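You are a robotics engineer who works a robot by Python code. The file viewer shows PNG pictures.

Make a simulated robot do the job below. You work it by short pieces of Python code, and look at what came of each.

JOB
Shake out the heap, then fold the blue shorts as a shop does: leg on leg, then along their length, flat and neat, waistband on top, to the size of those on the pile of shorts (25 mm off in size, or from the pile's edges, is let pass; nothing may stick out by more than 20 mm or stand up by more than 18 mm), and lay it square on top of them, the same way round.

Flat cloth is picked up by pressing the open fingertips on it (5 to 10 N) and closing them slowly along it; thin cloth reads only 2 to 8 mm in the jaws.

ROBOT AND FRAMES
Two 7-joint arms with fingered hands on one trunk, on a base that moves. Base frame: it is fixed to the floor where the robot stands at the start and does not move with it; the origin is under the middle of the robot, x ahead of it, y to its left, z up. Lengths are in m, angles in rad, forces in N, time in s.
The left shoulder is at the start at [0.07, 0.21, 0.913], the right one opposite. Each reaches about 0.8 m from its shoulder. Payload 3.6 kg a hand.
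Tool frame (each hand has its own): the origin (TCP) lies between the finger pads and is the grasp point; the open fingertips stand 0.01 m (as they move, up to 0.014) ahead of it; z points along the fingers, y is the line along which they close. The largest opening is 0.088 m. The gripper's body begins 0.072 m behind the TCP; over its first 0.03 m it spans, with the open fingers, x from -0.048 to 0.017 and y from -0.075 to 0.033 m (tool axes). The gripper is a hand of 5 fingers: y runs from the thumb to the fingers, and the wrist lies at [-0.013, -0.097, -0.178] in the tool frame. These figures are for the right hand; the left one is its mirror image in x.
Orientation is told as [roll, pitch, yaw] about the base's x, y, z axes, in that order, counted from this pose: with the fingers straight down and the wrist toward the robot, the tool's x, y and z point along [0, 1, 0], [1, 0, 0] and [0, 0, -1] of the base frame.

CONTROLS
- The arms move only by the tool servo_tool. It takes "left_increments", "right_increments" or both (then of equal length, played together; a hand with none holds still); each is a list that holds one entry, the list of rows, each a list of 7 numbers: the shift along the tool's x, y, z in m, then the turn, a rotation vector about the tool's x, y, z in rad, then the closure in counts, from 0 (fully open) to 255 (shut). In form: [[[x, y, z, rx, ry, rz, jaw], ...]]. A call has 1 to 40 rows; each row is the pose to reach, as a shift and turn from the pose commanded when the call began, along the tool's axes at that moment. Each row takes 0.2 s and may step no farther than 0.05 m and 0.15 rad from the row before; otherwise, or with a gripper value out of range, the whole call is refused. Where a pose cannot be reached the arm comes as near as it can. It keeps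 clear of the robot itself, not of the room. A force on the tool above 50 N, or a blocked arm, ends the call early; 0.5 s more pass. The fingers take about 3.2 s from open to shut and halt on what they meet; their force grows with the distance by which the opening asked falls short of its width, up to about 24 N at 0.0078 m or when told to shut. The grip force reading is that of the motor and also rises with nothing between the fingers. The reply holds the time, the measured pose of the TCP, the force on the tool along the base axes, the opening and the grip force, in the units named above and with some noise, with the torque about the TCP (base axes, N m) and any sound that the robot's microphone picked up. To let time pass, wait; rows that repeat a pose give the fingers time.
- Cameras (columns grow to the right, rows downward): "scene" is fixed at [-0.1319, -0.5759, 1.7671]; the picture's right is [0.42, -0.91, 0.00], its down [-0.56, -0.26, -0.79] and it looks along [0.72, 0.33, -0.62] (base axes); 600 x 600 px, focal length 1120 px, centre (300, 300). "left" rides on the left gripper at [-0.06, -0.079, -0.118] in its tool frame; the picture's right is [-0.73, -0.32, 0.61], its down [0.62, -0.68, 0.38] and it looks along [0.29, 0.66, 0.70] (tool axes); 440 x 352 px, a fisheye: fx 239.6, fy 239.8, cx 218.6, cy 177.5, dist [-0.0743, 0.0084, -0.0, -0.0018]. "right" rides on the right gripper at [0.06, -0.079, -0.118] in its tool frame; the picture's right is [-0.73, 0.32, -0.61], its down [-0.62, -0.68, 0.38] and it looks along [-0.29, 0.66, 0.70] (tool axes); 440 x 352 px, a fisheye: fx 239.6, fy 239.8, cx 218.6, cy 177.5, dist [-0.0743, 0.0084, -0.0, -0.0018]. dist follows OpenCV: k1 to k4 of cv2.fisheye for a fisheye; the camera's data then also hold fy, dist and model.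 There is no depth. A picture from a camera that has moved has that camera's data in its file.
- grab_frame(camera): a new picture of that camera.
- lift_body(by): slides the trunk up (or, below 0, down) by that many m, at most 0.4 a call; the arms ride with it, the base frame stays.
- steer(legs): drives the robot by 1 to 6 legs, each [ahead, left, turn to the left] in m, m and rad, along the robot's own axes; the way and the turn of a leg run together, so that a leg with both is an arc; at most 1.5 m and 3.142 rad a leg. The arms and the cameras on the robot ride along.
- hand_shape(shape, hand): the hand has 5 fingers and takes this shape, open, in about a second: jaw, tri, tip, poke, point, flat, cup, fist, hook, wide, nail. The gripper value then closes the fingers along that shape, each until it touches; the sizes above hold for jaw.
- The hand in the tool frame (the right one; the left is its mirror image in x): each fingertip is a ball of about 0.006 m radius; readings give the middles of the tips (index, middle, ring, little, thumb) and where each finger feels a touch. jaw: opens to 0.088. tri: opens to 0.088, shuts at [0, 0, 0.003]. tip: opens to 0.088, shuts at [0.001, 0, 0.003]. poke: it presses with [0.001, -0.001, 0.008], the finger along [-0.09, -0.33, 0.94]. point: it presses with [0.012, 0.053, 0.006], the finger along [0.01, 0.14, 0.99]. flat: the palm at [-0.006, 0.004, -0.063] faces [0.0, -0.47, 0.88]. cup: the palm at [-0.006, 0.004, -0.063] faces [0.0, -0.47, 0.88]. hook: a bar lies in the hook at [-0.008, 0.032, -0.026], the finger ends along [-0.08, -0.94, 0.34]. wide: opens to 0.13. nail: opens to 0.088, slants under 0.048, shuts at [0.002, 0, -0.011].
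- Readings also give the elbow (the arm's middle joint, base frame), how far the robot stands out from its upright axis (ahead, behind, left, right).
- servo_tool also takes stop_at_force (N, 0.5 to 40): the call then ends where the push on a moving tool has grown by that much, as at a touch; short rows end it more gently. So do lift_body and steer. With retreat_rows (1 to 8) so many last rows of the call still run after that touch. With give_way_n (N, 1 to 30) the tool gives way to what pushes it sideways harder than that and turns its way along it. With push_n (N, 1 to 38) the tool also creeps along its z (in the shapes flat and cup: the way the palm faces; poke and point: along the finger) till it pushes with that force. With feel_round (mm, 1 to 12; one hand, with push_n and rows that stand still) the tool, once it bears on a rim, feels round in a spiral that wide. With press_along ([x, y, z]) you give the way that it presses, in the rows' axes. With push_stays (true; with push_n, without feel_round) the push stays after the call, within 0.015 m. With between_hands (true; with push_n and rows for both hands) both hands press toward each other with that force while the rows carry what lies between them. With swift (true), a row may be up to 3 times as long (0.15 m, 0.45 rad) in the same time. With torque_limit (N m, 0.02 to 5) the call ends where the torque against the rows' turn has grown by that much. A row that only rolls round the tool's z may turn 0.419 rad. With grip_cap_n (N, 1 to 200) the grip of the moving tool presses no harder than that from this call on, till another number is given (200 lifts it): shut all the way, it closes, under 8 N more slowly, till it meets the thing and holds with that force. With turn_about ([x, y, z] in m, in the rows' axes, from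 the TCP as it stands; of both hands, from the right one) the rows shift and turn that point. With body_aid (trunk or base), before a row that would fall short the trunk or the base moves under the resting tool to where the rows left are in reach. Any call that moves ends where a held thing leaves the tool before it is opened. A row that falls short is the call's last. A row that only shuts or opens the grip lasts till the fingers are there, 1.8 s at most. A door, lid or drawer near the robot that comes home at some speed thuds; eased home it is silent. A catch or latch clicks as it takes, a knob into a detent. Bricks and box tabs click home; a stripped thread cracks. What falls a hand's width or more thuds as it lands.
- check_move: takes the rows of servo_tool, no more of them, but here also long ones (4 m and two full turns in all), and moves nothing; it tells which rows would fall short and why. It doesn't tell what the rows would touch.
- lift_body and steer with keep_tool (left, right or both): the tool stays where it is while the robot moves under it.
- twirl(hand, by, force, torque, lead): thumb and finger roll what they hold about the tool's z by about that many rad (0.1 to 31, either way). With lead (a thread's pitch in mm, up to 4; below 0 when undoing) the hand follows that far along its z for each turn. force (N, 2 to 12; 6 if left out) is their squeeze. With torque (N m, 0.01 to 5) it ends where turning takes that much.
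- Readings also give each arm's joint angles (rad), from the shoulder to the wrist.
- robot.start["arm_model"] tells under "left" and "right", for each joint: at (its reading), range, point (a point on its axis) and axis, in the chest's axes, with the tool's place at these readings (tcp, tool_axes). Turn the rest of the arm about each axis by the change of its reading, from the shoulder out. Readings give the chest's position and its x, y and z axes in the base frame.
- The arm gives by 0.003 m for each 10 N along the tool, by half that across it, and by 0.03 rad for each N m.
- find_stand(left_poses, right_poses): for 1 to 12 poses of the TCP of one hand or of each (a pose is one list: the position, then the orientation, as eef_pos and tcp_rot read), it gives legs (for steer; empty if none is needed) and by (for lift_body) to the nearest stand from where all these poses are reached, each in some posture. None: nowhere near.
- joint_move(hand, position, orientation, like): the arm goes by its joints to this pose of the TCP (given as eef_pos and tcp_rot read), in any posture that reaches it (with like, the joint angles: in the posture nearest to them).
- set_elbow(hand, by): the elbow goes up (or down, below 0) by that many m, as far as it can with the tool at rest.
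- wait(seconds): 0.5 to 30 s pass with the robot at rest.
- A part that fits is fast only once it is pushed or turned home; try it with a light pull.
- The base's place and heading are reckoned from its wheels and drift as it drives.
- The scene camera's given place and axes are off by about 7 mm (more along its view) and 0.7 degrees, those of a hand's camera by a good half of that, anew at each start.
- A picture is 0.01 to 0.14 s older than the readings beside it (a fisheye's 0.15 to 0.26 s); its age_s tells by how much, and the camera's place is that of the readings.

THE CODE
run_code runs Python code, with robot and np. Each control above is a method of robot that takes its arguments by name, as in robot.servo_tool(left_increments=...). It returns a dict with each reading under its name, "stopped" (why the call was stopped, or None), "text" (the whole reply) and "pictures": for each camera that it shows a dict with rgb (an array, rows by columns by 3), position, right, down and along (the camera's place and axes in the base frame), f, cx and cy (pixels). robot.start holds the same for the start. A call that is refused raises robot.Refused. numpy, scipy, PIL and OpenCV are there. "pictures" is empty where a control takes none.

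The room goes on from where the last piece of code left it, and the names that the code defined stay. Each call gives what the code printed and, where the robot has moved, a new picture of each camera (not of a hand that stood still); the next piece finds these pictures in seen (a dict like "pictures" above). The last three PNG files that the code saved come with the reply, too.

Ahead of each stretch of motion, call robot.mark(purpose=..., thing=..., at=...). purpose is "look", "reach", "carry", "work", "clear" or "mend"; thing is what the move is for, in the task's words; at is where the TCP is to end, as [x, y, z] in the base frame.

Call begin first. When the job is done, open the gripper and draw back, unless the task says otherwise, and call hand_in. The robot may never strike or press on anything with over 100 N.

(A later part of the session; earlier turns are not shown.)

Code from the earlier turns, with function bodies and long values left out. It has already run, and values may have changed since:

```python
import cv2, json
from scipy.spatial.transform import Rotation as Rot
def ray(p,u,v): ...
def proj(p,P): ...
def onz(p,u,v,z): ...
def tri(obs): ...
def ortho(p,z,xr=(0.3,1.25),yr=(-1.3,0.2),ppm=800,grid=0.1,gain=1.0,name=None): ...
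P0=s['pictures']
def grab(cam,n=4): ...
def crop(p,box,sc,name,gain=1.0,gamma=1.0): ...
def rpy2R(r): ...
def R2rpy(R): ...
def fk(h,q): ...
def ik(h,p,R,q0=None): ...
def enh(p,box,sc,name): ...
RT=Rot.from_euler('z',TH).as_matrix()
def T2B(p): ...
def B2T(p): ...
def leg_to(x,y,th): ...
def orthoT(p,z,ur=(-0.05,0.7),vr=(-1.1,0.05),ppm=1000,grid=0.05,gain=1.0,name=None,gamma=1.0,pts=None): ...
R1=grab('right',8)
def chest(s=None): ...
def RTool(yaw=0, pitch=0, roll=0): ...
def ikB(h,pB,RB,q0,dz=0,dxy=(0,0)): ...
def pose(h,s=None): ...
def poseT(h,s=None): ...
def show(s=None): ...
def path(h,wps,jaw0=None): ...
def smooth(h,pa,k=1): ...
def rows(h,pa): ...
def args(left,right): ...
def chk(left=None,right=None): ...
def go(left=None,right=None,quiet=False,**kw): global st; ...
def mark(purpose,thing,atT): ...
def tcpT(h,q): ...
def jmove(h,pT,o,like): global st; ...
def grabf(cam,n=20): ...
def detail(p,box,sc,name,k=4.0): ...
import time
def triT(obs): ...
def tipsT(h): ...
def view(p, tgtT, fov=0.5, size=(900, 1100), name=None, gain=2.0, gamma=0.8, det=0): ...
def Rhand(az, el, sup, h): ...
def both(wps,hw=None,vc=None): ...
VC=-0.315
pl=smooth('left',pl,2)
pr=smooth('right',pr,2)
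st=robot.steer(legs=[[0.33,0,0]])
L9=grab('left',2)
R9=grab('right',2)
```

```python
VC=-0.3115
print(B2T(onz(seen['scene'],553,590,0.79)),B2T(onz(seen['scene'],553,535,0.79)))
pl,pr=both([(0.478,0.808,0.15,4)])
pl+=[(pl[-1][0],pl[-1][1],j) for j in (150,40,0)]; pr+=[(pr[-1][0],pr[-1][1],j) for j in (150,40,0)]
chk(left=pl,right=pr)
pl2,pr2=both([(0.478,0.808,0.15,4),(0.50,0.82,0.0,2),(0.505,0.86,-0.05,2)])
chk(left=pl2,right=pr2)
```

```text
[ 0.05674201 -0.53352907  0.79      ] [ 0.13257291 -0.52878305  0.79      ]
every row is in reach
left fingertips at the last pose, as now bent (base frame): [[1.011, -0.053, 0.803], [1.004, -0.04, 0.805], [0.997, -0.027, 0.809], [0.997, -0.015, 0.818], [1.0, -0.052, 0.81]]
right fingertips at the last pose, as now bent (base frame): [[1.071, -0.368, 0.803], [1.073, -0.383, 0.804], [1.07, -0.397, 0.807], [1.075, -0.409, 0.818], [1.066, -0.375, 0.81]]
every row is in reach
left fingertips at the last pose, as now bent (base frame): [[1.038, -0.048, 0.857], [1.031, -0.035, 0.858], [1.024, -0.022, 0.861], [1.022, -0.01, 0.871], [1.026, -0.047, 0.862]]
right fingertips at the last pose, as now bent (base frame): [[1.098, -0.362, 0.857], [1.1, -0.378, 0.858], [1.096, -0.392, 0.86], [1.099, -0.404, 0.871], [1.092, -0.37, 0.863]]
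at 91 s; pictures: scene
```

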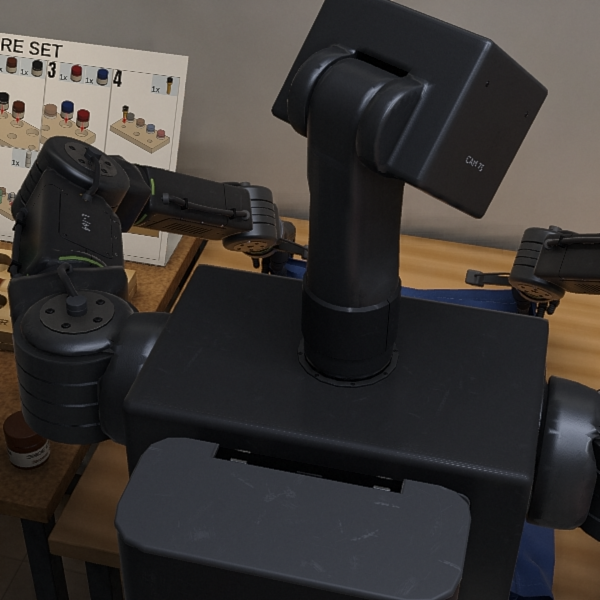

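```python
mark('work','lay the waistband down',[0.488,VC,0.81])
pl,pr=both([(0.488,0.81,0.1,4)])
pl+=[(pl[-1][0],pl[-1][1],j) for j in (20,)]; pr+=[(pr[-1][0],pr[-1][1],j) for j in (20,)]
go(left=pl,right=pr)
L9=grab('left',2); R9=grab('right',2)
crop(R9,(0,0,440,352),2,'a.png',gain=2.0); crop(L9,(0,0,440,352),2,'b.png',gain=1.8)
```

```text
t 93.7 stopped None
left T [ 0.4887 -0.1451  0.8102] ypr [ 0.002  0.096 -0.003] F [ 0.6 -0.   0.8] open 0.0788 gf 0.1 q [1.365, 0.311, -2.004, 0.656, 1.566, -0.604, 0.515]
right T [ 0.4883 -0.4772  0.8102] ypr [0.002 0.098 0.002] F [-0.5  0.6  1. ] open 0.0781 gf 0.1 q [1.356, 0.152, -1.998, 0.625, 1.436, -0.667, 0.721]
  > left joints allow a turn about the tool's z of: [0.175, -0.524]
  > right joints allow a turn about the tool's z of: [0.349, -0.175]
at 94 s; pictures: scene, right, left, a.png, b.png
```

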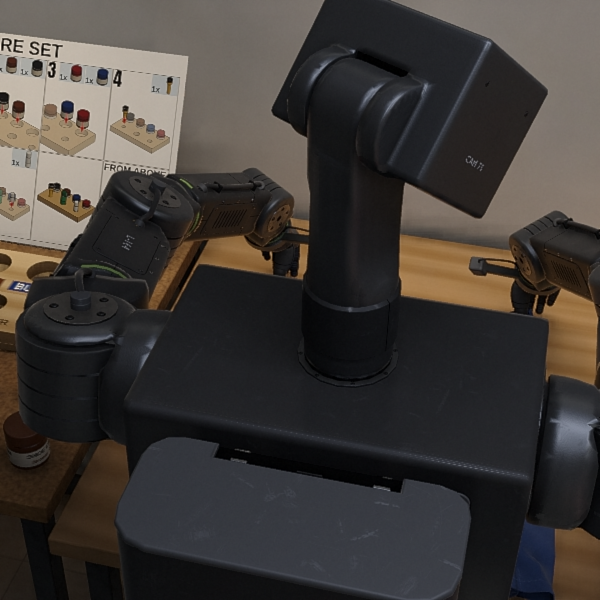

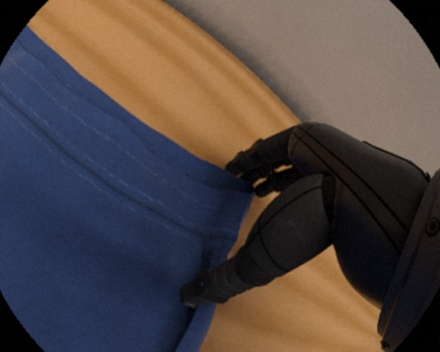

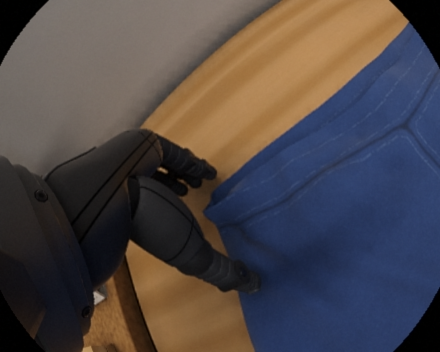

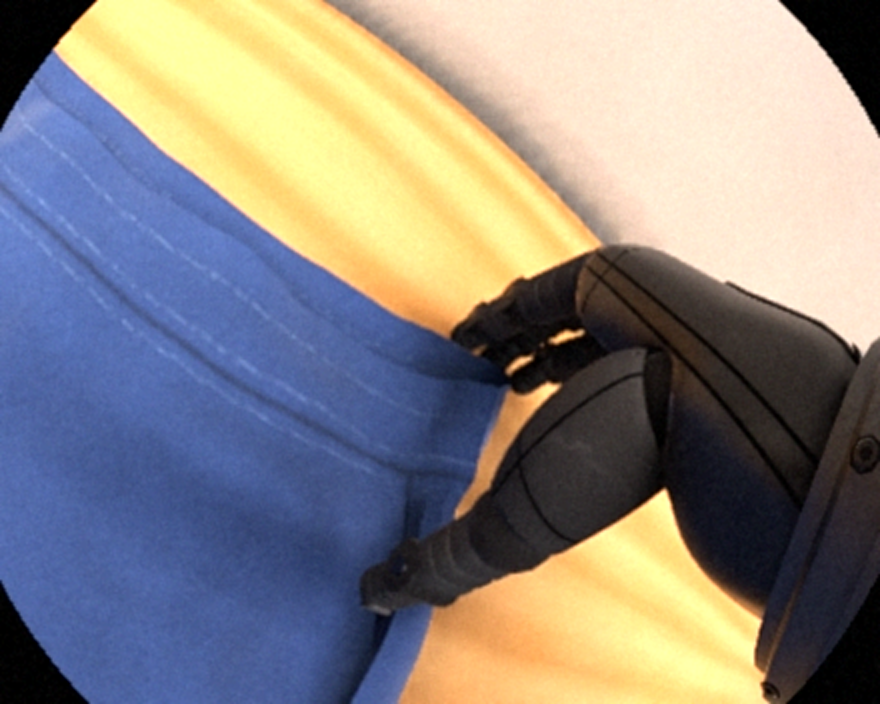

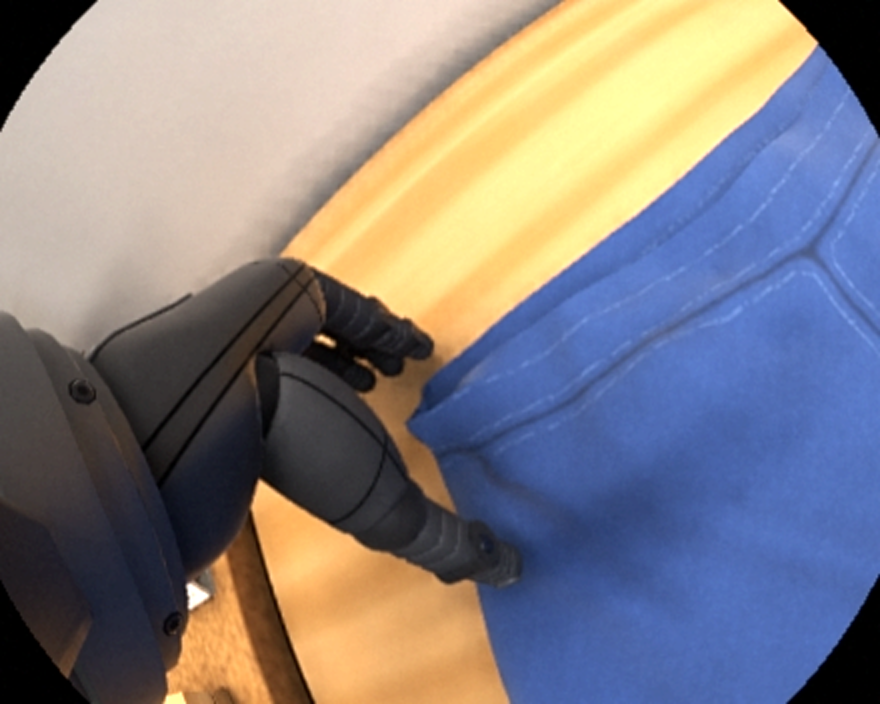

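```python
pl=smooth('left',path('left',[([0.49,-0.143,0.86],(0,0.0,0),None,2),([0.30,-0.08,0.96],(-0.2,0,0),None,6),([0.14,-0.05,0.98],(-0.45,0,0),None,5)]),2)
pr=smooth('right',path('right',[([0.49,-0.48,0.86],(0,0.0,0),None,2),([0.30,-0.55,0.96],(0.2,0,0),None,6),([0.14,-0.58,0.98],(0.45,0,0),None,5)]),2)
r=chk(left=pl,right=pr)
def pics(n=4,z=0.79,ur=(-0.08,0.62),vr=(-0.68,0.04),ppm=1400,det=1.5):
    global Lp,Rp
    Lp=grabf('left',n); Rp=grabf('right',n)
    for p,nm in ((Lp,'a.png'),(Rp,'b.png')):
        q=dict(p); a=p['f32']; g=np.log(a.mean(2)+3); dd=g-cv2.GaussianBlur(g,(0,0),3)
        q['rgb']=np.clip(a*np.exp(np.clip(det*dd,-0.35,0.35))[...,None]*1.7,0,255).astype(np.uint8)
        orthoT(q,z,ur=ur,vr=vr,ppm=ppm,name=nm)
if r['text'].startswith('every'):
    mark('reach','hem corners of the blue shorts',[0.14,-0.58,0.98])
    go(left=pl,right=pr); pics(6)
```

```text
right hand would fall short: row 12, 13 (row 12: joint 4 at its end (1 is at the shoulder); short by 0.005 m and 0.0 rad; the last pose is in reach with the trunk moved by 0.1 m; with body_aid the robot looks for a place from which the rows are in reach)
left fingertips at the last pose, as now bent (base frame): [[0.691, -0.036, 0.977], [0.696, -0.023, 0.978], [0.701, -0.01, 0.981], [0.703, 0.003, 0.996], [0.604, -0.008, 0.98]]
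right fingertips at the last pose, as now bent (base frame): [[0.783, -0.508, 0.977], [0.792, -0.519, 0.977], [0.801, -0.53, 0.979], [0.808, -0.541, 0.995], [0.711, -0.568, 0.978]]
at 94 s; pictures: scene
```

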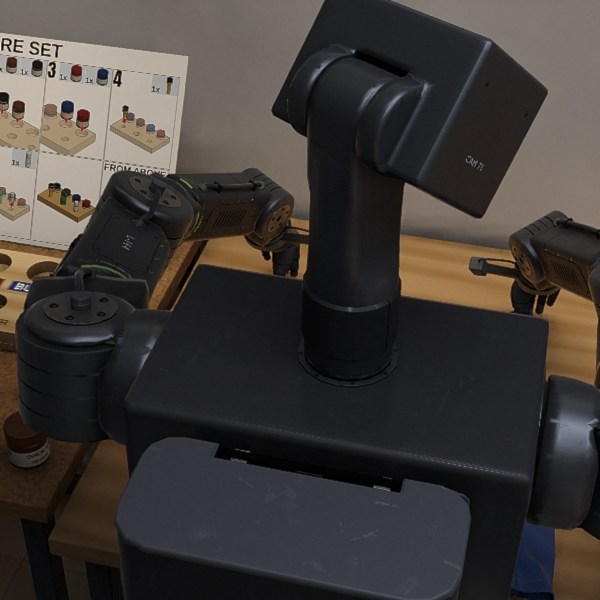

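```python
pl=smooth('left',path('left',[([0.49,-0.143,0.86],(0,0.0,0),None,2),([0.30,-0.08,0.95],(-0.25,0.05,0),None,6),([0.16,-0.05,0.96],(-0.6,0.1,0),None,5)]),2)
pr=smooth('right',path('right',[([0.49,-0.48,0.86],(0,0.0,0),None,2),([0.30,-0.56,0.95],(0.25,0.05,0),None,6),([0.16,-0.60,0.96],(0.6,0.1,0),None,5)]),2)
r=chk(left=pl,right=pr)
if r['text'].startswith('every'):
    mark('reach','hem corners of the blue shorts',[0.16,-0.60,0.96])
    go(left=pl,right=pr); pics(6)
```

```text
every row is in reach
left fingertips at the last pose, as now bent (base frame): [[0.707, -0.038, 0.953], [0.715, -0.025, 0.954], [0.721, -0.014, 0.957], [0.727, -0.002, 0.972], [0.626, 0.002, 0.964]]
right fingertips at the last pose, as now bent (base frame): [[0.801, -0.519, 0.953], [0.811, -0.529, 0.953], [0.822, -0.538, 0.955], [0.832, -0.547, 0.971], [0.739, -0.589, 0.963]]
t 97.7 stopped None
left T [ 0.1588 -0.0507  0.9615] ypr [-0.602  0.103  0.   ] F [ 0.1 -0.2  0.9] open 0.0788 gf 0.0 q [1.927, 1.662, -2.079, 2.321, 1.401, -0.937, 0.079]
right T [ 0.1594 -0.5991  0.9603] ypr [0.595 0.101 0.   ] F [-0.5  0.2  1.2] open 0.0781 gf 0.0 q [1.97, 1.489, -2.173, 2.436, 1.201, -0.911, 0.457]
  > left joints allow a turn about the tool's z of: [1.745, -0.698]
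  > right joints allow a turn about the tool's z of: [0.175, -2.269]
at 98 s; pictures: scene, right, left, a.png, b.png
```

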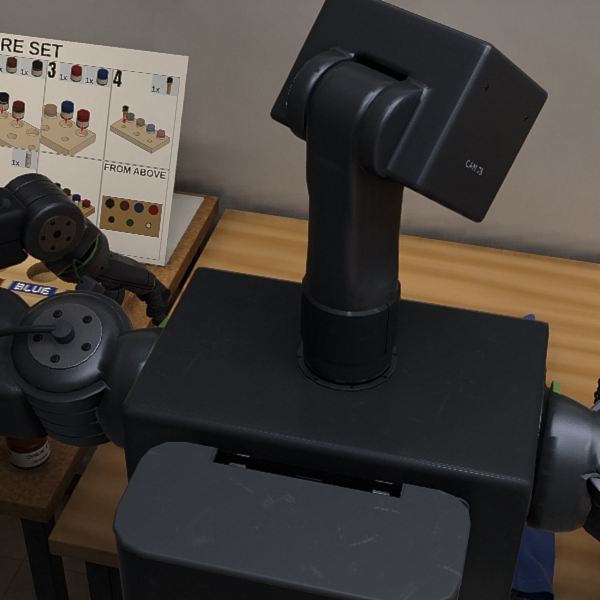

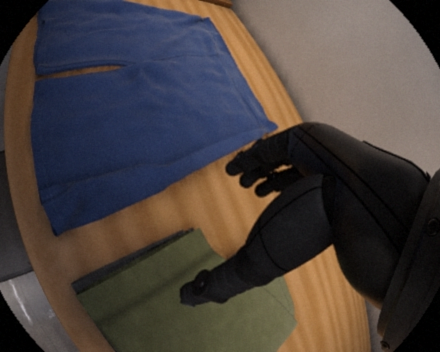

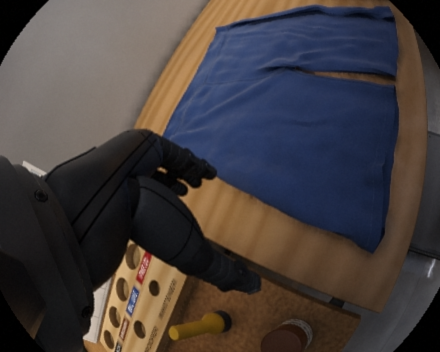

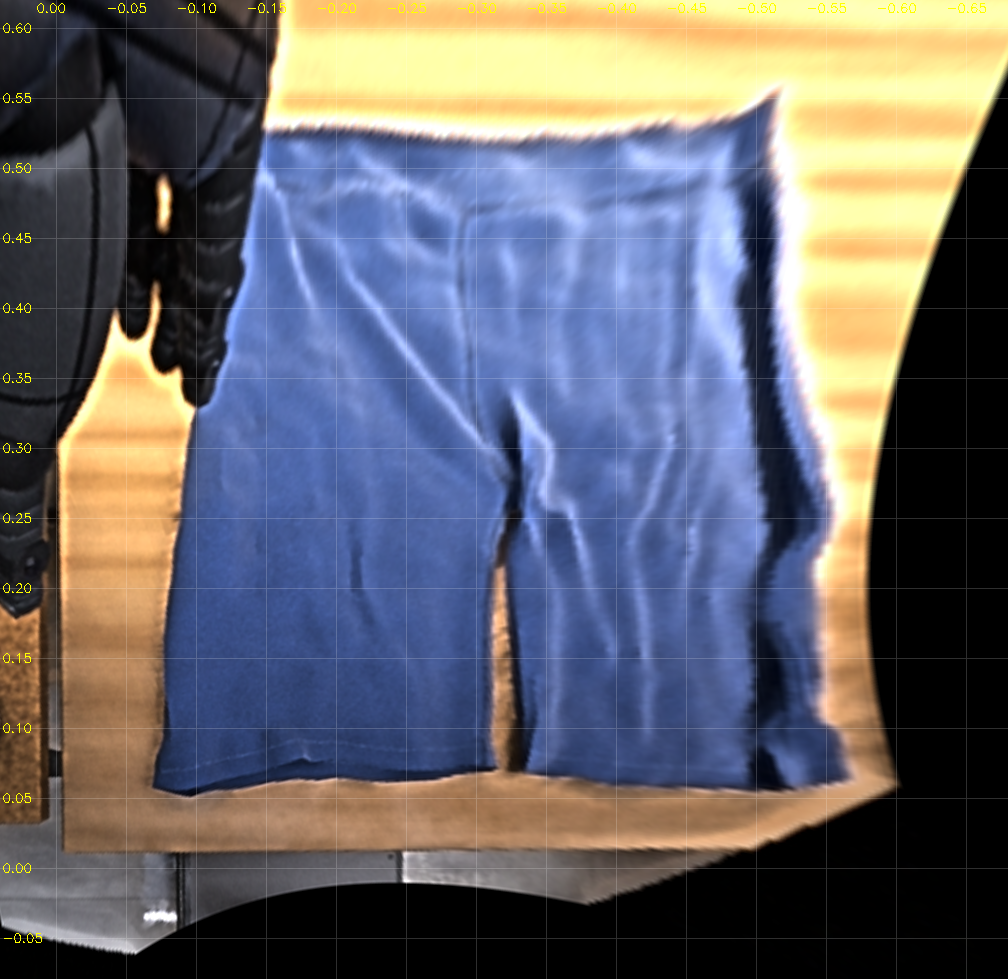

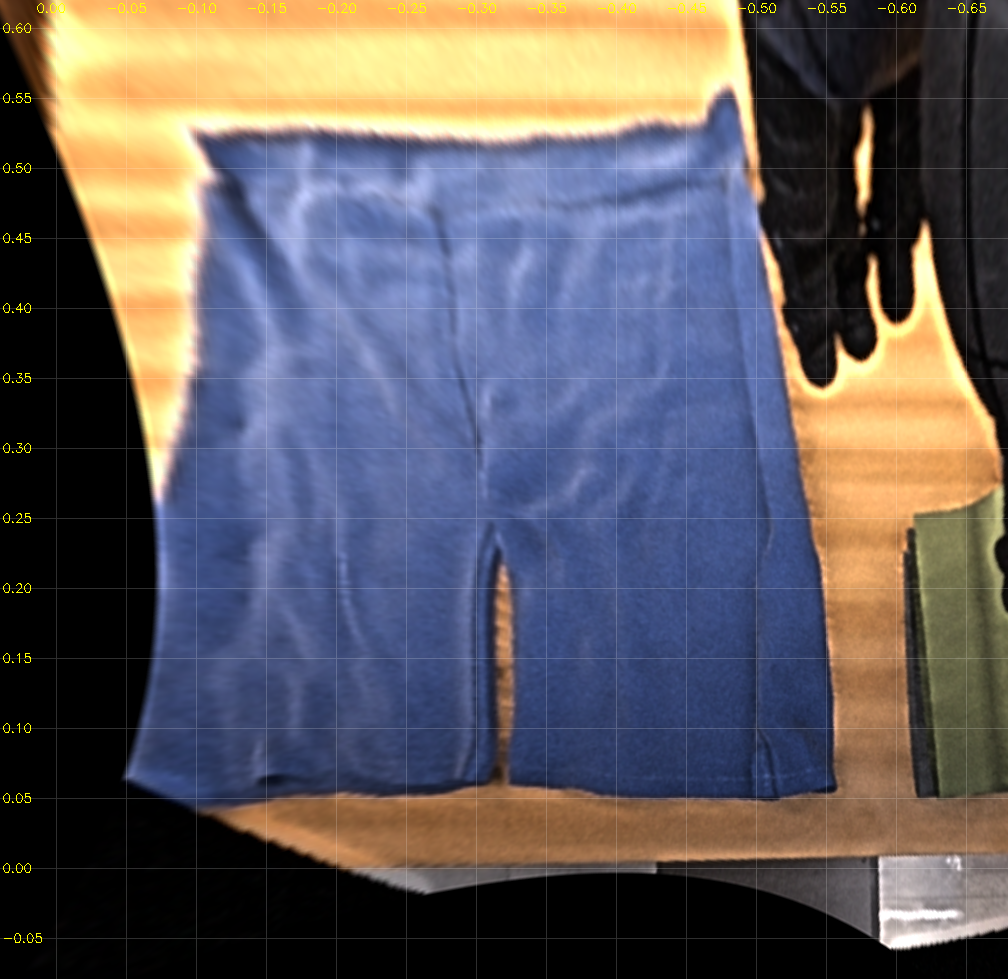

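```python
L10=grabf('left',14); R10=grabf('right',14)
VL=view(L10,[0.15,-0.15,0.79],fov=0.55,size=(1100,900),name='a.png',gain=2.0,det=2.5)
VR=view(R10,[0.17,-0.53,0.79],fov=0.6,size=(1100,900),name='b.png',gain=2.4,det=2.5)
VL2=view(L10,[0.25,-0.5,0.79],fov=0.2,size=(1500,600),name='c.png',gain=2.0,det=2)
```

```text
at 98 s; pictures: a.png, b.png, c.png
```

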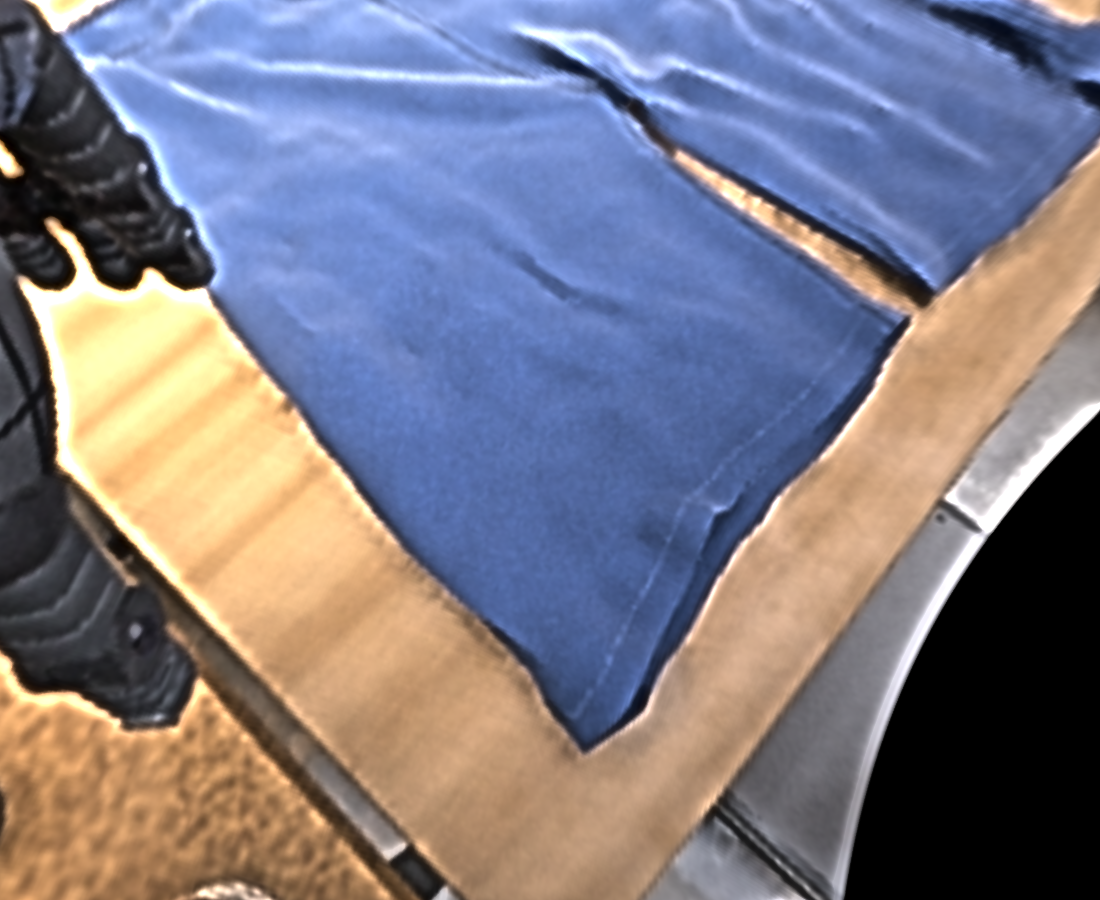

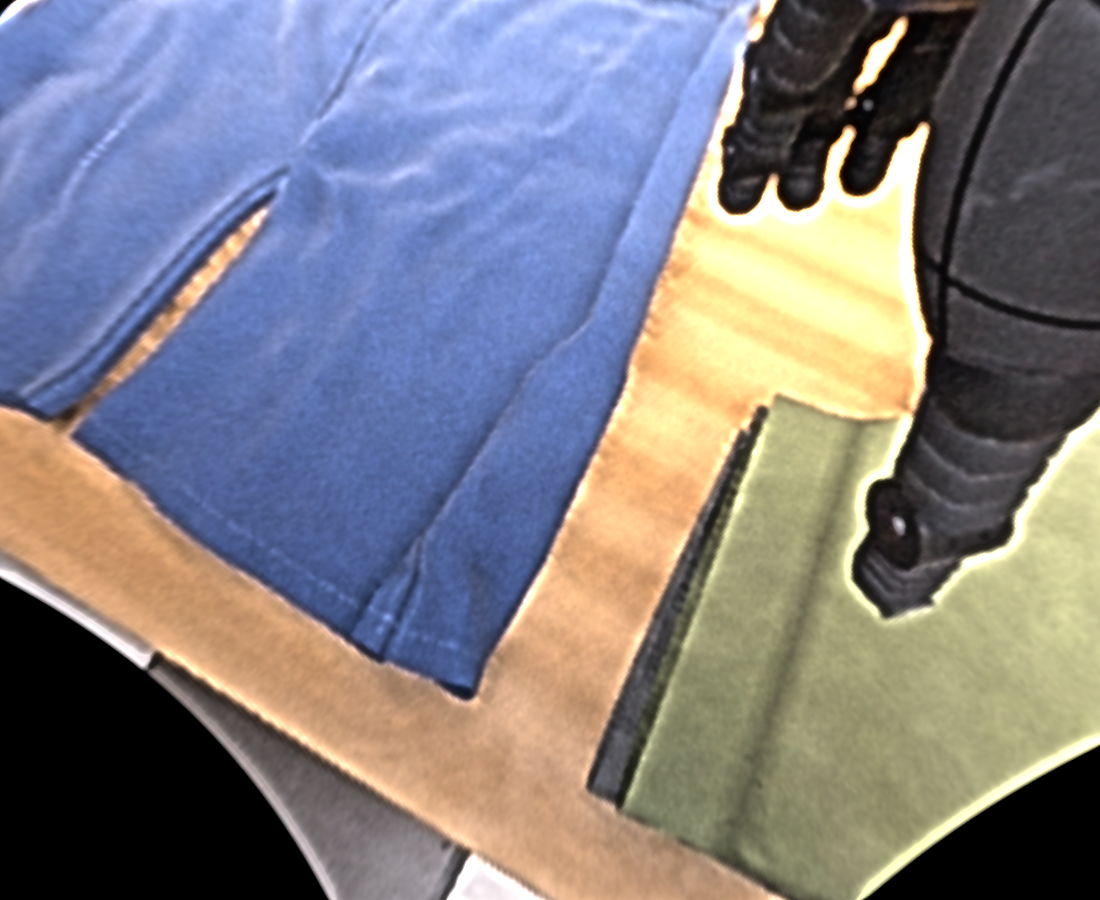

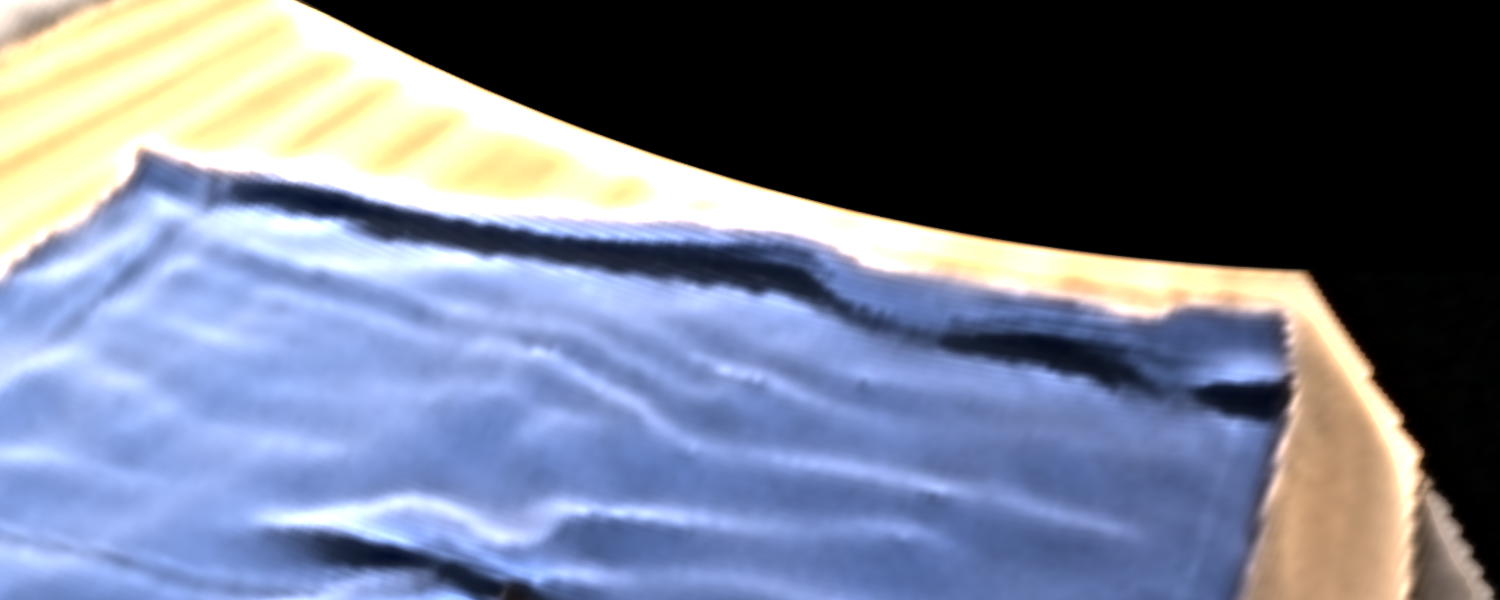

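```python
SEEDS=[[0.2,0.7,-0.3,1.9,0.4,-1.0,0.5],[1.4,0.6,-1.9,1.6,0.9,-0.9,1.2],[0.3,1.2,-1.2,2.2,0.9,-0.8,-0.3],[1.0,0.1,-1.2,1.0,0.4,-0.8,0.3]]
def ikS(h,pT,o,rob,seeds=SEEDS,allsol=False):
    # rob=(u,v,heading rel table,chest z)
    C=Rot.from_euler('z',rob[2]).as_matrix(); c=np.array([rob[0],rob[1],rob[3]])
    R=RT.T@(o if np.shape(o)==(3,3) else RTool(*o))
    best=None
    for q0 in seeds:
        q,e=ik(h,C.T@(np.array(pT)-c),C.T@R,np.array(q0,float))
        if best is None or e<best[1]: best=(q,e)
        if e<1e-3: break
    q,e=best; pts=fk(h,q)[2]
    return q,e,c+C@pts[3],c+C@pts[5]
t0=time.time()
for rob in [(-0.21,-0.358,0,1.19),(-0.21,-0.358,0,1.10),(-0.16,-0.358,0,1.19),(-0.16,-0.42,0,1.19)]:
    print(rob)
    for nm,h,p,o in [('Lcorner','left',(0.08,-0.09,0.792),(-0.9,0,0)),('Rflap','right',(0.08,-0.515,0.795),(1.2,0,0)),('Rflap','right',(0.08,-0.515,0.795),(0.6,0,0)),
        ('Rnear0','right',(0.09,-0.57,0.792),(1.4,0,0)),('RnearM','right',(0.09,-0.31,0.98),(1.5,0,0)),('Rnear1','right',(0.09,-0.05,0.81),(1.5,0.1,0)),
        ('Lfar0','left',(0.49,-0.485,0.792),(-0.6,0,0)),('LfarM','left',(0.49,-0.31,0.93),(-0.5,0,0)),('Lfar1','left',(0.49,-0.135,0.81),(-0.5,0,0))]:
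        q,e,el,wr=ikS(h,p,o,rob); print('  ',nm,round(e,3),q.round(1),'elbow',el.round(2),'wrist',wr.round(2))
print(time.time()-t0)
```

```text
(-0.21, -0.358, 0, 1.19)
   Lcorner 0.0 [-0.2  1.5 -0.7  2.2  0.8 -0.3  0. ] elbow [-0.13  0.16  1.15] wrist [ 0.03 -0.01  0.97]
   Rflap 0.0 [-0.   1.1 -0.7  2.3  0.9 -0.8 -0.3] elbow [-0.12 -0.83  1.03] wrist [ 0.06 -0.61  0.97]
   Rflap 0.0 [-0.3  0.9 -0.5  2.4  0.3 -1.   0.4] elbow [-0.18 -0.81  1.  ] wrist [ 0.01 -0.58  0.97]
   Rnear0 0.0 [-0.2  1.1 -0.3  2.2  1.3 -1.  -0.9] elbow [-0.15 -0.83  1.03] wrist [ 0.09 -0.67  0.97]
   RnearM 0.0 [ 1.   0.4 -1.2  2.3  1.1 -1.4  0.2] elbow [ 0.1  -0.68  1.04] wrist [ 0.1  -0.41  1.16]
   Rnear1 0.006 [ 0.9 -0.4 -1.6  1.2  0.8 -1.   0.1] elbow [ 0.07 -0.43  1.02] wrist [ 0.1  -0.14  1.  ]
   Lfar0 0.05 [ 1.1 -0.3 -1.2  0.2  1.  -0.5 -0. ] elbow [ 0.12 -0.27  1.08] wrist [ 0.36 -0.4   0.97]
   LfarM 0.0 [ 1.1  0.1 -0.8  0.8  0.7 -1.1 -0. ] elbow [ 0.14 -0.14  1.08] wrist [ 0.41 -0.25  1.11]
   Lfar1 0.0 [ 1.   0.2 -0.3  0.5  0.8 -0.9 -0.7] elbow [ 0.12 -0.09  1.04] wrist [ 0.41 -0.08  0.99]
(-0.21, -0.358, 0, 1.1)
   Lcorner 0.0 [-0.2  1.9 -0.6  2.5  0.8 -0.2  0.4] elbow [-0.1   0.15  1.18] wrist [ 0.03 -0.01  0.97]
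   Rflap 0.007 [ 0.8  1.4 -1.4  2.5  1.1 -0.7 -0.1] elbow [-0.07 -0.86  1.04] wrist [ 0.06 -0.61  0.97]
   Rflap 0.043 [ 0.8  1.3 -1.4  2.5  0.7 -0.8  0.7] elbow [-0.06 -0.86  1.03] wrist [ 0.06 -0.6   0.95]
   Rnear0 0.0 [-0.3  1.  -0.   2.4  1.4 -1.3 -0.8] elbow [-0.16 -0.83  0.94] wrist [ 0.09 -0.67  0.97]
   RnearM 0.0 [ 1.3  0.4 -1.1  2.3  1.4 -1.4  0.3] elbow [ 0.14 -0.67  1.04] wrist [ 0.1  -0.41  1.16]
   Rnear1 0.005 [ 1.2 -0.4 -1.6  1.3  1.  -1.1  0.2] elbow [ 0.11 -0.43  0.99] wrist [ 0.1  -0.14  1.  ]
   Lfar0 0.028 [ 1.3 -0.4 -1.   0.2  0.9 -0.7 -0.1] elbow [ 0.13 -0.28  1.03] wrist [ 0.38 -0.41  0.97]
   LfarM 0.0 [ 1.2  0.1 -0.7  0.9  0.7 -1.3 -0. ] elbow [ 0.16 -0.14  1.02] wrist [ 0.41 -0.25  1.11]
   Lfar1 0.0 [ 1.   0.3 -0.4  0.9  0.8 -1.2 -0.4] elbow [ 0.12 -0.07  0.96] wrist [ 0.41 -0.08  0.99]
(-0.16, -0.358, 0, 1.19)
   Lcorner 0.0 [-0.1  1.6 -1.   2.3  0.1 -0.2  0.8] elbow [-0.08  0.16  1.19] wrist [ 0.03 -0.01  0.97]
   Rflap 0.0 [-0.1  1.2 -0.8  2.4  0.7 -0.7 -0.2] elbow [-0.09 -0.85  1.06] wrist [ 0.06 -0.61  0.97]
   Rflap 0.009 [-0.3  1.1 -0.8  2.5  0.  -0.9  0.7] elbow [-0.11 -0.84  1.04] wrist [ 0.01 -0.58  0.96]
   Rnear0 0.0 [-0.3  1.3 -0.6  2.3  1.3 -0.6 -0.8] elbow [-0.09 -0.86  1.1 ] wrist [ 0.09 -0.67  0.97]
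   RnearM 0.0 [ 1.   0.4 -1.3  2.5  1.  -1.4  0.4] elbow [ 0.16 -0.67  1.05] wrist [ 0.1  -0.41  1.16]
   Rnear1 0.005 [ 0.8 -0.4 -1.6  1.3  0.7 -1.1  0.2] elbow [ 0.1  -0.43  0.99] wrist [ 0.1  -0.14  1.  ]
   Lfar0 0.015 [ 1.1 -0.4 -1.1  0.2  0.9 -0.6 -0. ] elbow [ 0.16 -0.28  1.08] wrist [ 0.4  -0.41  0.97]
   LfarM 0.0 [ 1.   0.2 -0.7  1.2  0.7 -1.3  0.1] elbow [ 0.17 -0.1   1.03] wrist [ 0.41 -0.25  1.11]
   Lfar1 0.0 [ 0.7  0.4 -0.5  1.1  0.8 -1.  -0.4] elbow [ 0.12 -0.04  0.99] wrist [ 0.41 -0.08  0.99]
(-0.16, -0.42, 0, 1.19)
   Lcorner 0.0 [ 0.1  1.7 -1.2  2.2  0.4  0.   0.4] elbow [-0.09  0.1   1.22] wrist [ 0.03 -0.01  0.97]
   Rflap 0.0 [-0.1  1.  -0.9  2.4  0.6 -0.9 -0.1] elbow [-0.08 -0.87  0.99] wrist [ 0.06 -0.61  0.97]
   Rflap 0.005 [-0.2  0.8 -0.9  2.5 -0.  -1.1  0.6] elbow [-0.12 -0.84  0.97] wrist [ 0.01 -0.58  0.97]
   Rnear0 0.0 [-0.1  1.1 -0.7  2.3  1.  -0.8 -0.5] elbow [-0.08 -0.9   1.04] wrist [ 0.09 -0.67  0.97]
   RnearM 0.0 [ 1.1  0.2 -1.3  2.3  1.  -1.4  0.5] elbow [ 0.18 -0.67  1.05] wrist [ 0.1  -0.41  1.16]
   Rnear1 0.051 [ 0.7 -0.4 -1.6  1.3  0.6 -0.9  0.2] elbow [ 0.09 -0.49  0.99] wrist [ 0.1  -0.2   0.98]
   Lfar0 0.0 [ 1.  -0.2 -0.8  0.5  0.6 -0.8 -0.1] elbow [ 0.17 -0.29  1.04] wrist [ 0.42 -0.42  0.97]
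   LfarM 0.0 [ 0.9  0.3 -0.6  1.3  0.7 -1.3  0. ] elbow [ 0.16 -0.13  1.03] wrist [ 0.41 -0.25  1.11]
   Lfar1 0.0 [ 0.8  0.5 -0.4  1.   0.9 -1.  -0.5] elbow [ 0.12 -0.08  1.  ] wrist [ 0.41 -0.08  0.99]
4.048280239105225
at 98 s; pictures: none, as the robot has not moved
```

```python
pl=smooth('left',path('left',[([0.10,-0.085,0.88],(-0.85,0.03,0),90,4),([0.084,-0.10,0.825],(-0.9,0,0),120,4)]),1)
pr=smooth('right',path('right',[([0.10,-0.545,0.88],(1.1,0.03,0),90,4),([0.08,-0.522,0.83],(1.3,0,0),120,4)]),1)
r=chk(left=pl,right=pr)
def closeup(h,name,z=0.788,half=0.09,n=6,det=2.0,gain=2.2):
    p=grabf(h,n); c=poseT(h)[0]; q=dict(p); a=p['f32']; g=np.log(a.mean(2)+3); dd=g-cv2.GaussianBlur(g,(0,0),4)
    q['rgb']=np.clip(a*np.exp(np.clip(det*dd,-0.35,0.35))[...,None]*gain,0,255).astype(np.uint8)
    orthoT(q,z,ur=(c[0]-half,c[0]+half),vr=(c[1]-half,c[1]+half),ppm=int(450/half),grid=0.02,name=name,pts=tipsT(h)[[0,1,2,4]])
    return p
if r['text'].startswith('every'):
    mark('reach','hem corners of the blue shorts',[0.084,-0.10,0.793])
    go(left=pl,right=pr); L11=closeup('left','a.png'); R11=closeup('right','b.png',z=0.795)
```

```text
every row is in reach
left fingertips at the last pose, as now bent (base frame): [[0.635, -0.111, 0.821], [0.646, -0.101, 0.822], [0.656, -0.092, 0.825], [0.663, -0.082, 0.84], [0.569, -0.047, 0.823]]
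right fingertips at the last pose, as now bent (base frame): [[0.679, -0.449, 0.827], [0.693, -0.45, 0.827], [0.707, -0.45, 0.829], [0.72, -0.452, 0.845], [0.676, -0.543, 0.828]]
t 99.8 stopped None
left T [ 0.084  -0.0998  0.8257] ypr [-0.906  0.     0.003] F [0.7 0.4 1. ] open 0.0448 gf 0.0 q [1.52, 1.578, -2.328, 2.325, 0.911, -0.37, 0.047]
right T [ 0.0798 -0.5232  0.83  ] ypr [ 1.302  0.003 -0.003] F [-0.4  0.2  0.9] open 0.0466 gf 0.0 q [1.403, 1.265, -2.187, 2.358, 0.96, -0.454, -0.047]
  > left joints allow a turn about the tool's z of: [0.0, 0.0]
  > right joints allow a turn about the tool's z of: [0.524, -3.84]
at 100 s; pictures: scene, right, left, a.png, b.png
```

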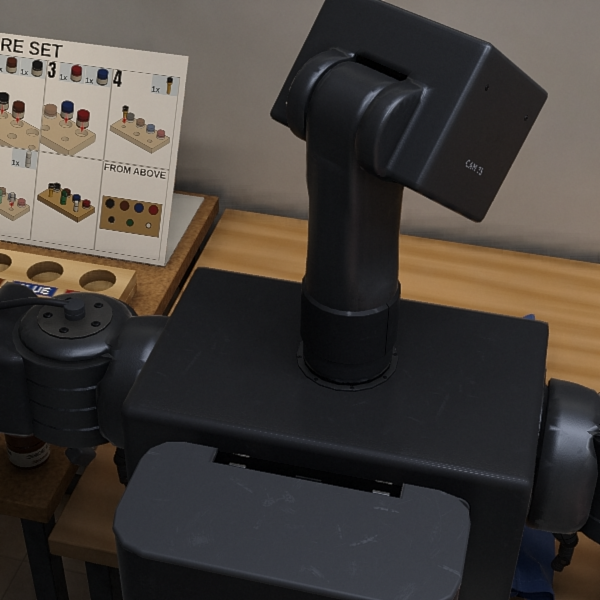

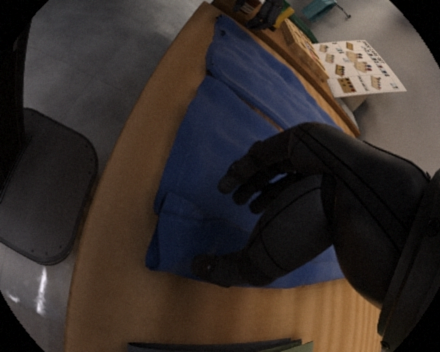

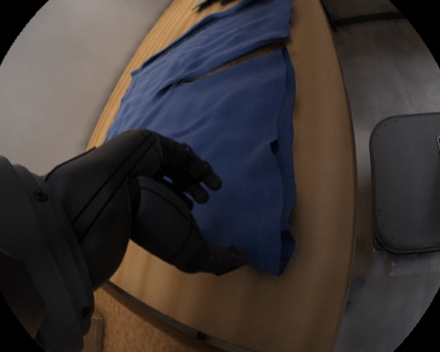

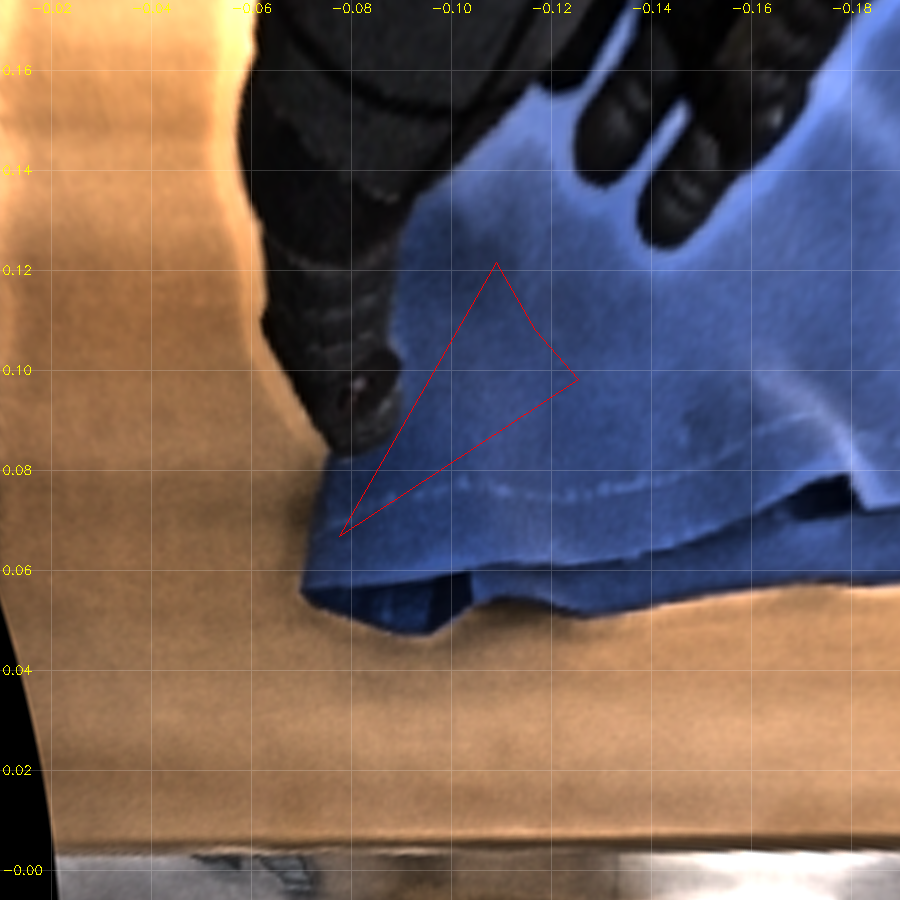

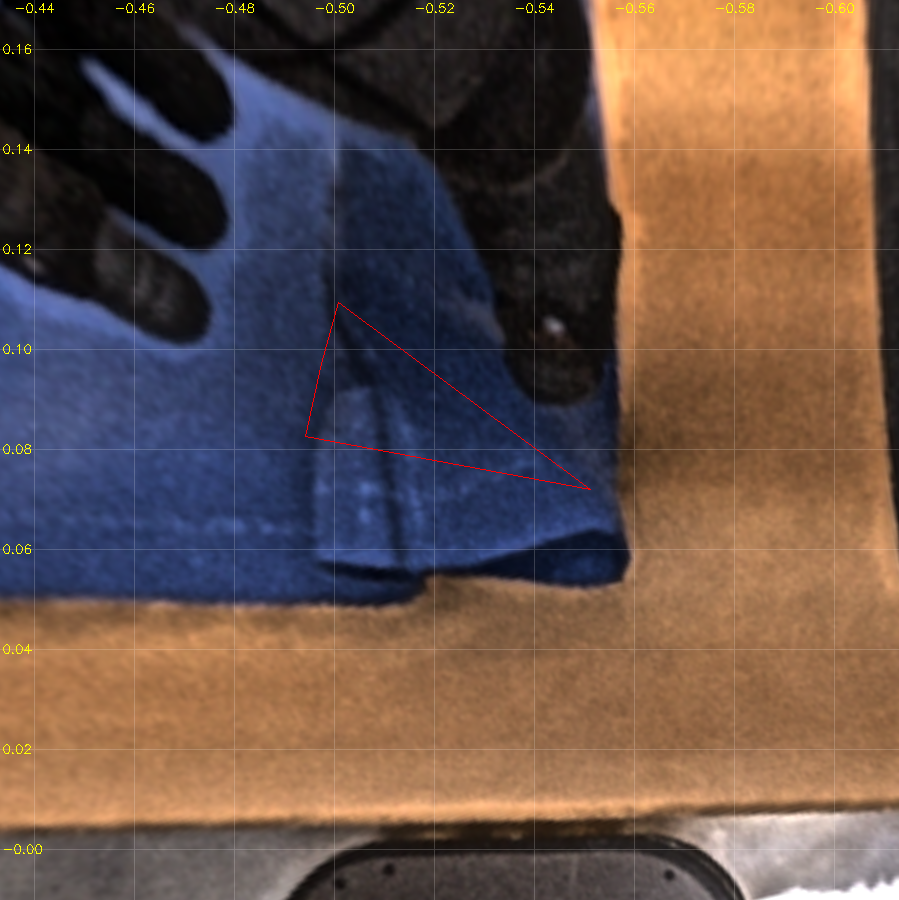

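```python
def r1(x,y): return (R1,20+x/5,110+y/5)
print('wb near',triT([r1(103,657),(VR,622,805)]))
print('wb far',triT([r1(436,162),(VR,777,397)]))
print('wb far L0',triT([r1(436,162),(VR,777,397),(P0['left'],285+675/6,213/6)]))
print('fold far',triT([r1(1103,425),(R10,297,322)]))
print('lower near',triT([r1(80,643),(VR,589,787)]))
for z in (0.805,0.815,0.825):
    print(z,[B2T(onz(*r1(*p),z))[:2].round(3).tolist() for p in ((103,657),(436,162),(625,240),(722,103),(765,100),(1103,425),(915,1070))])
orthoT(R10,0.812,ur=(0.0,0.42),vr=(-0.95,-0.55),ppm=2000,gain=2,name='a.png')
orthoT(R1,0.812,ur=(0.0,0.42),vr=(-0.95,-0.55),ppm=2000,gain=2,name='b.png')
```

```text
wb near (array([ 0.0505, -0.6279,  0.8013]), [0.0029, 0.0029])
wb far (array([ 0.2406, -0.6126,  0.803 ]), [0.002, 0.002])
wb far L0 (array([ 0.2341, -0.6131,  0.8108]), [0.0012, 0.0037, 0.0028])
fold far (array([ 0.3583, -0.8803,  0.7931]), [0.0043, 0.0043])
lower near (array([ 0.049 , -0.6163,  0.7801]), [0.0021, 0.0021])
0.805 [[0.048, -0.628], [0.237, -0.613], [0.262, -0.678], [0.338, -0.673], [0.354, -0.685], [0.341, -0.872], [0.075, -0.896]]
0.815 [[0.047, -0.629], [0.231, -0.615], [0.255, -0.678], [0.329, -0.674], [0.344, -0.685], [0.331, -0.866], [0.074, -0.889]]
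0.825 [[0.047, -0.631], [0.224, -0.617], [0.248, -0.678], [0.319, -0.674], [0.334, -0.685], [0.322, -0.86], [0.072, -0.882]]
at 100 s; pictures: a.png, b.png
```

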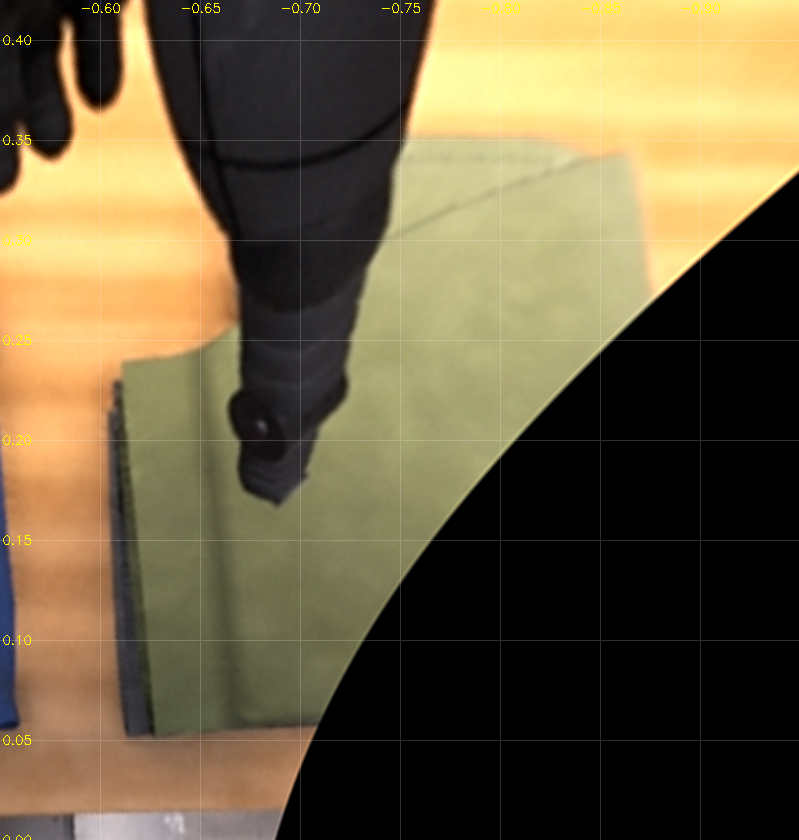

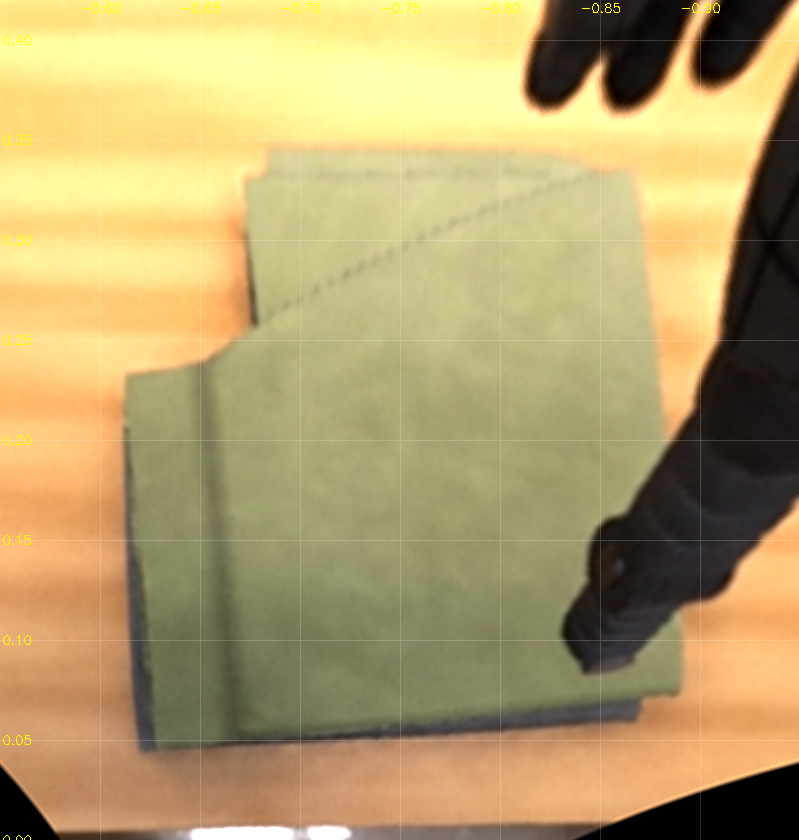

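```python
pl=path('left',[([0.080,-0.089,0.805],None,130,2),([0.080,-0.089,0.797],None,130,1)])
pr=path('right',[([0.074,-0.519,0.812],None,175,2),([0.074,-0.519,0.800],None,175,1)])
go(left=pl,right=pr,quiet=True)
mark('work','pinch the hem corners',[0.080,-0.089,0.793])
go(left=path('left',[(None,None,130,4),(None,None,255,9),(None,None,255,1)]),right=path('right',[(None,None,175,4),(None,None,255,8),(None,None,255,2)]),push_n=6)
L12=grab('left',3); R12=grab('right',3)
crop(R12,(80,100,320,340),3.5,'a.png',gain=2.8); crop(L12,(120,100,360,340),3.5,'b.png',gain=2.4)
```

```text
t 103.7 stopped stopped in row 5 (right hand): the held thing left the tool; the commanded pose is now the measured one
left T [ 0.0814 -0.0892  0.7921] ypr [-0.906  0.     0.003] F [ 1.5 -0.5  3. ] open 0.0252 gf 5.3 q [1.429, 1.511, -2.351, 2.224, 0.745, -0.25, 0.178]
right T [ 0.0735 -0.5186  0.7954] ypr [ 1.302  0.003 -0.003] F [-0.3 -0.   1. ] open 0.0252 gf 0.0 q [1.253, 1.204, -2.143, 2.286, 0.778, -0.405, 0.07]
  > left joints allow a turn about the tool's z of: [0.0, 0.0]
  > right joints allow a turn about the tool's z of: [1.222, -0.175]
  > stopped in row 5 (right hand): the held thing left the tool; the commanded pose is now the measured one
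at 104 s; pictures: scene, right, left, a.png, b.png
```

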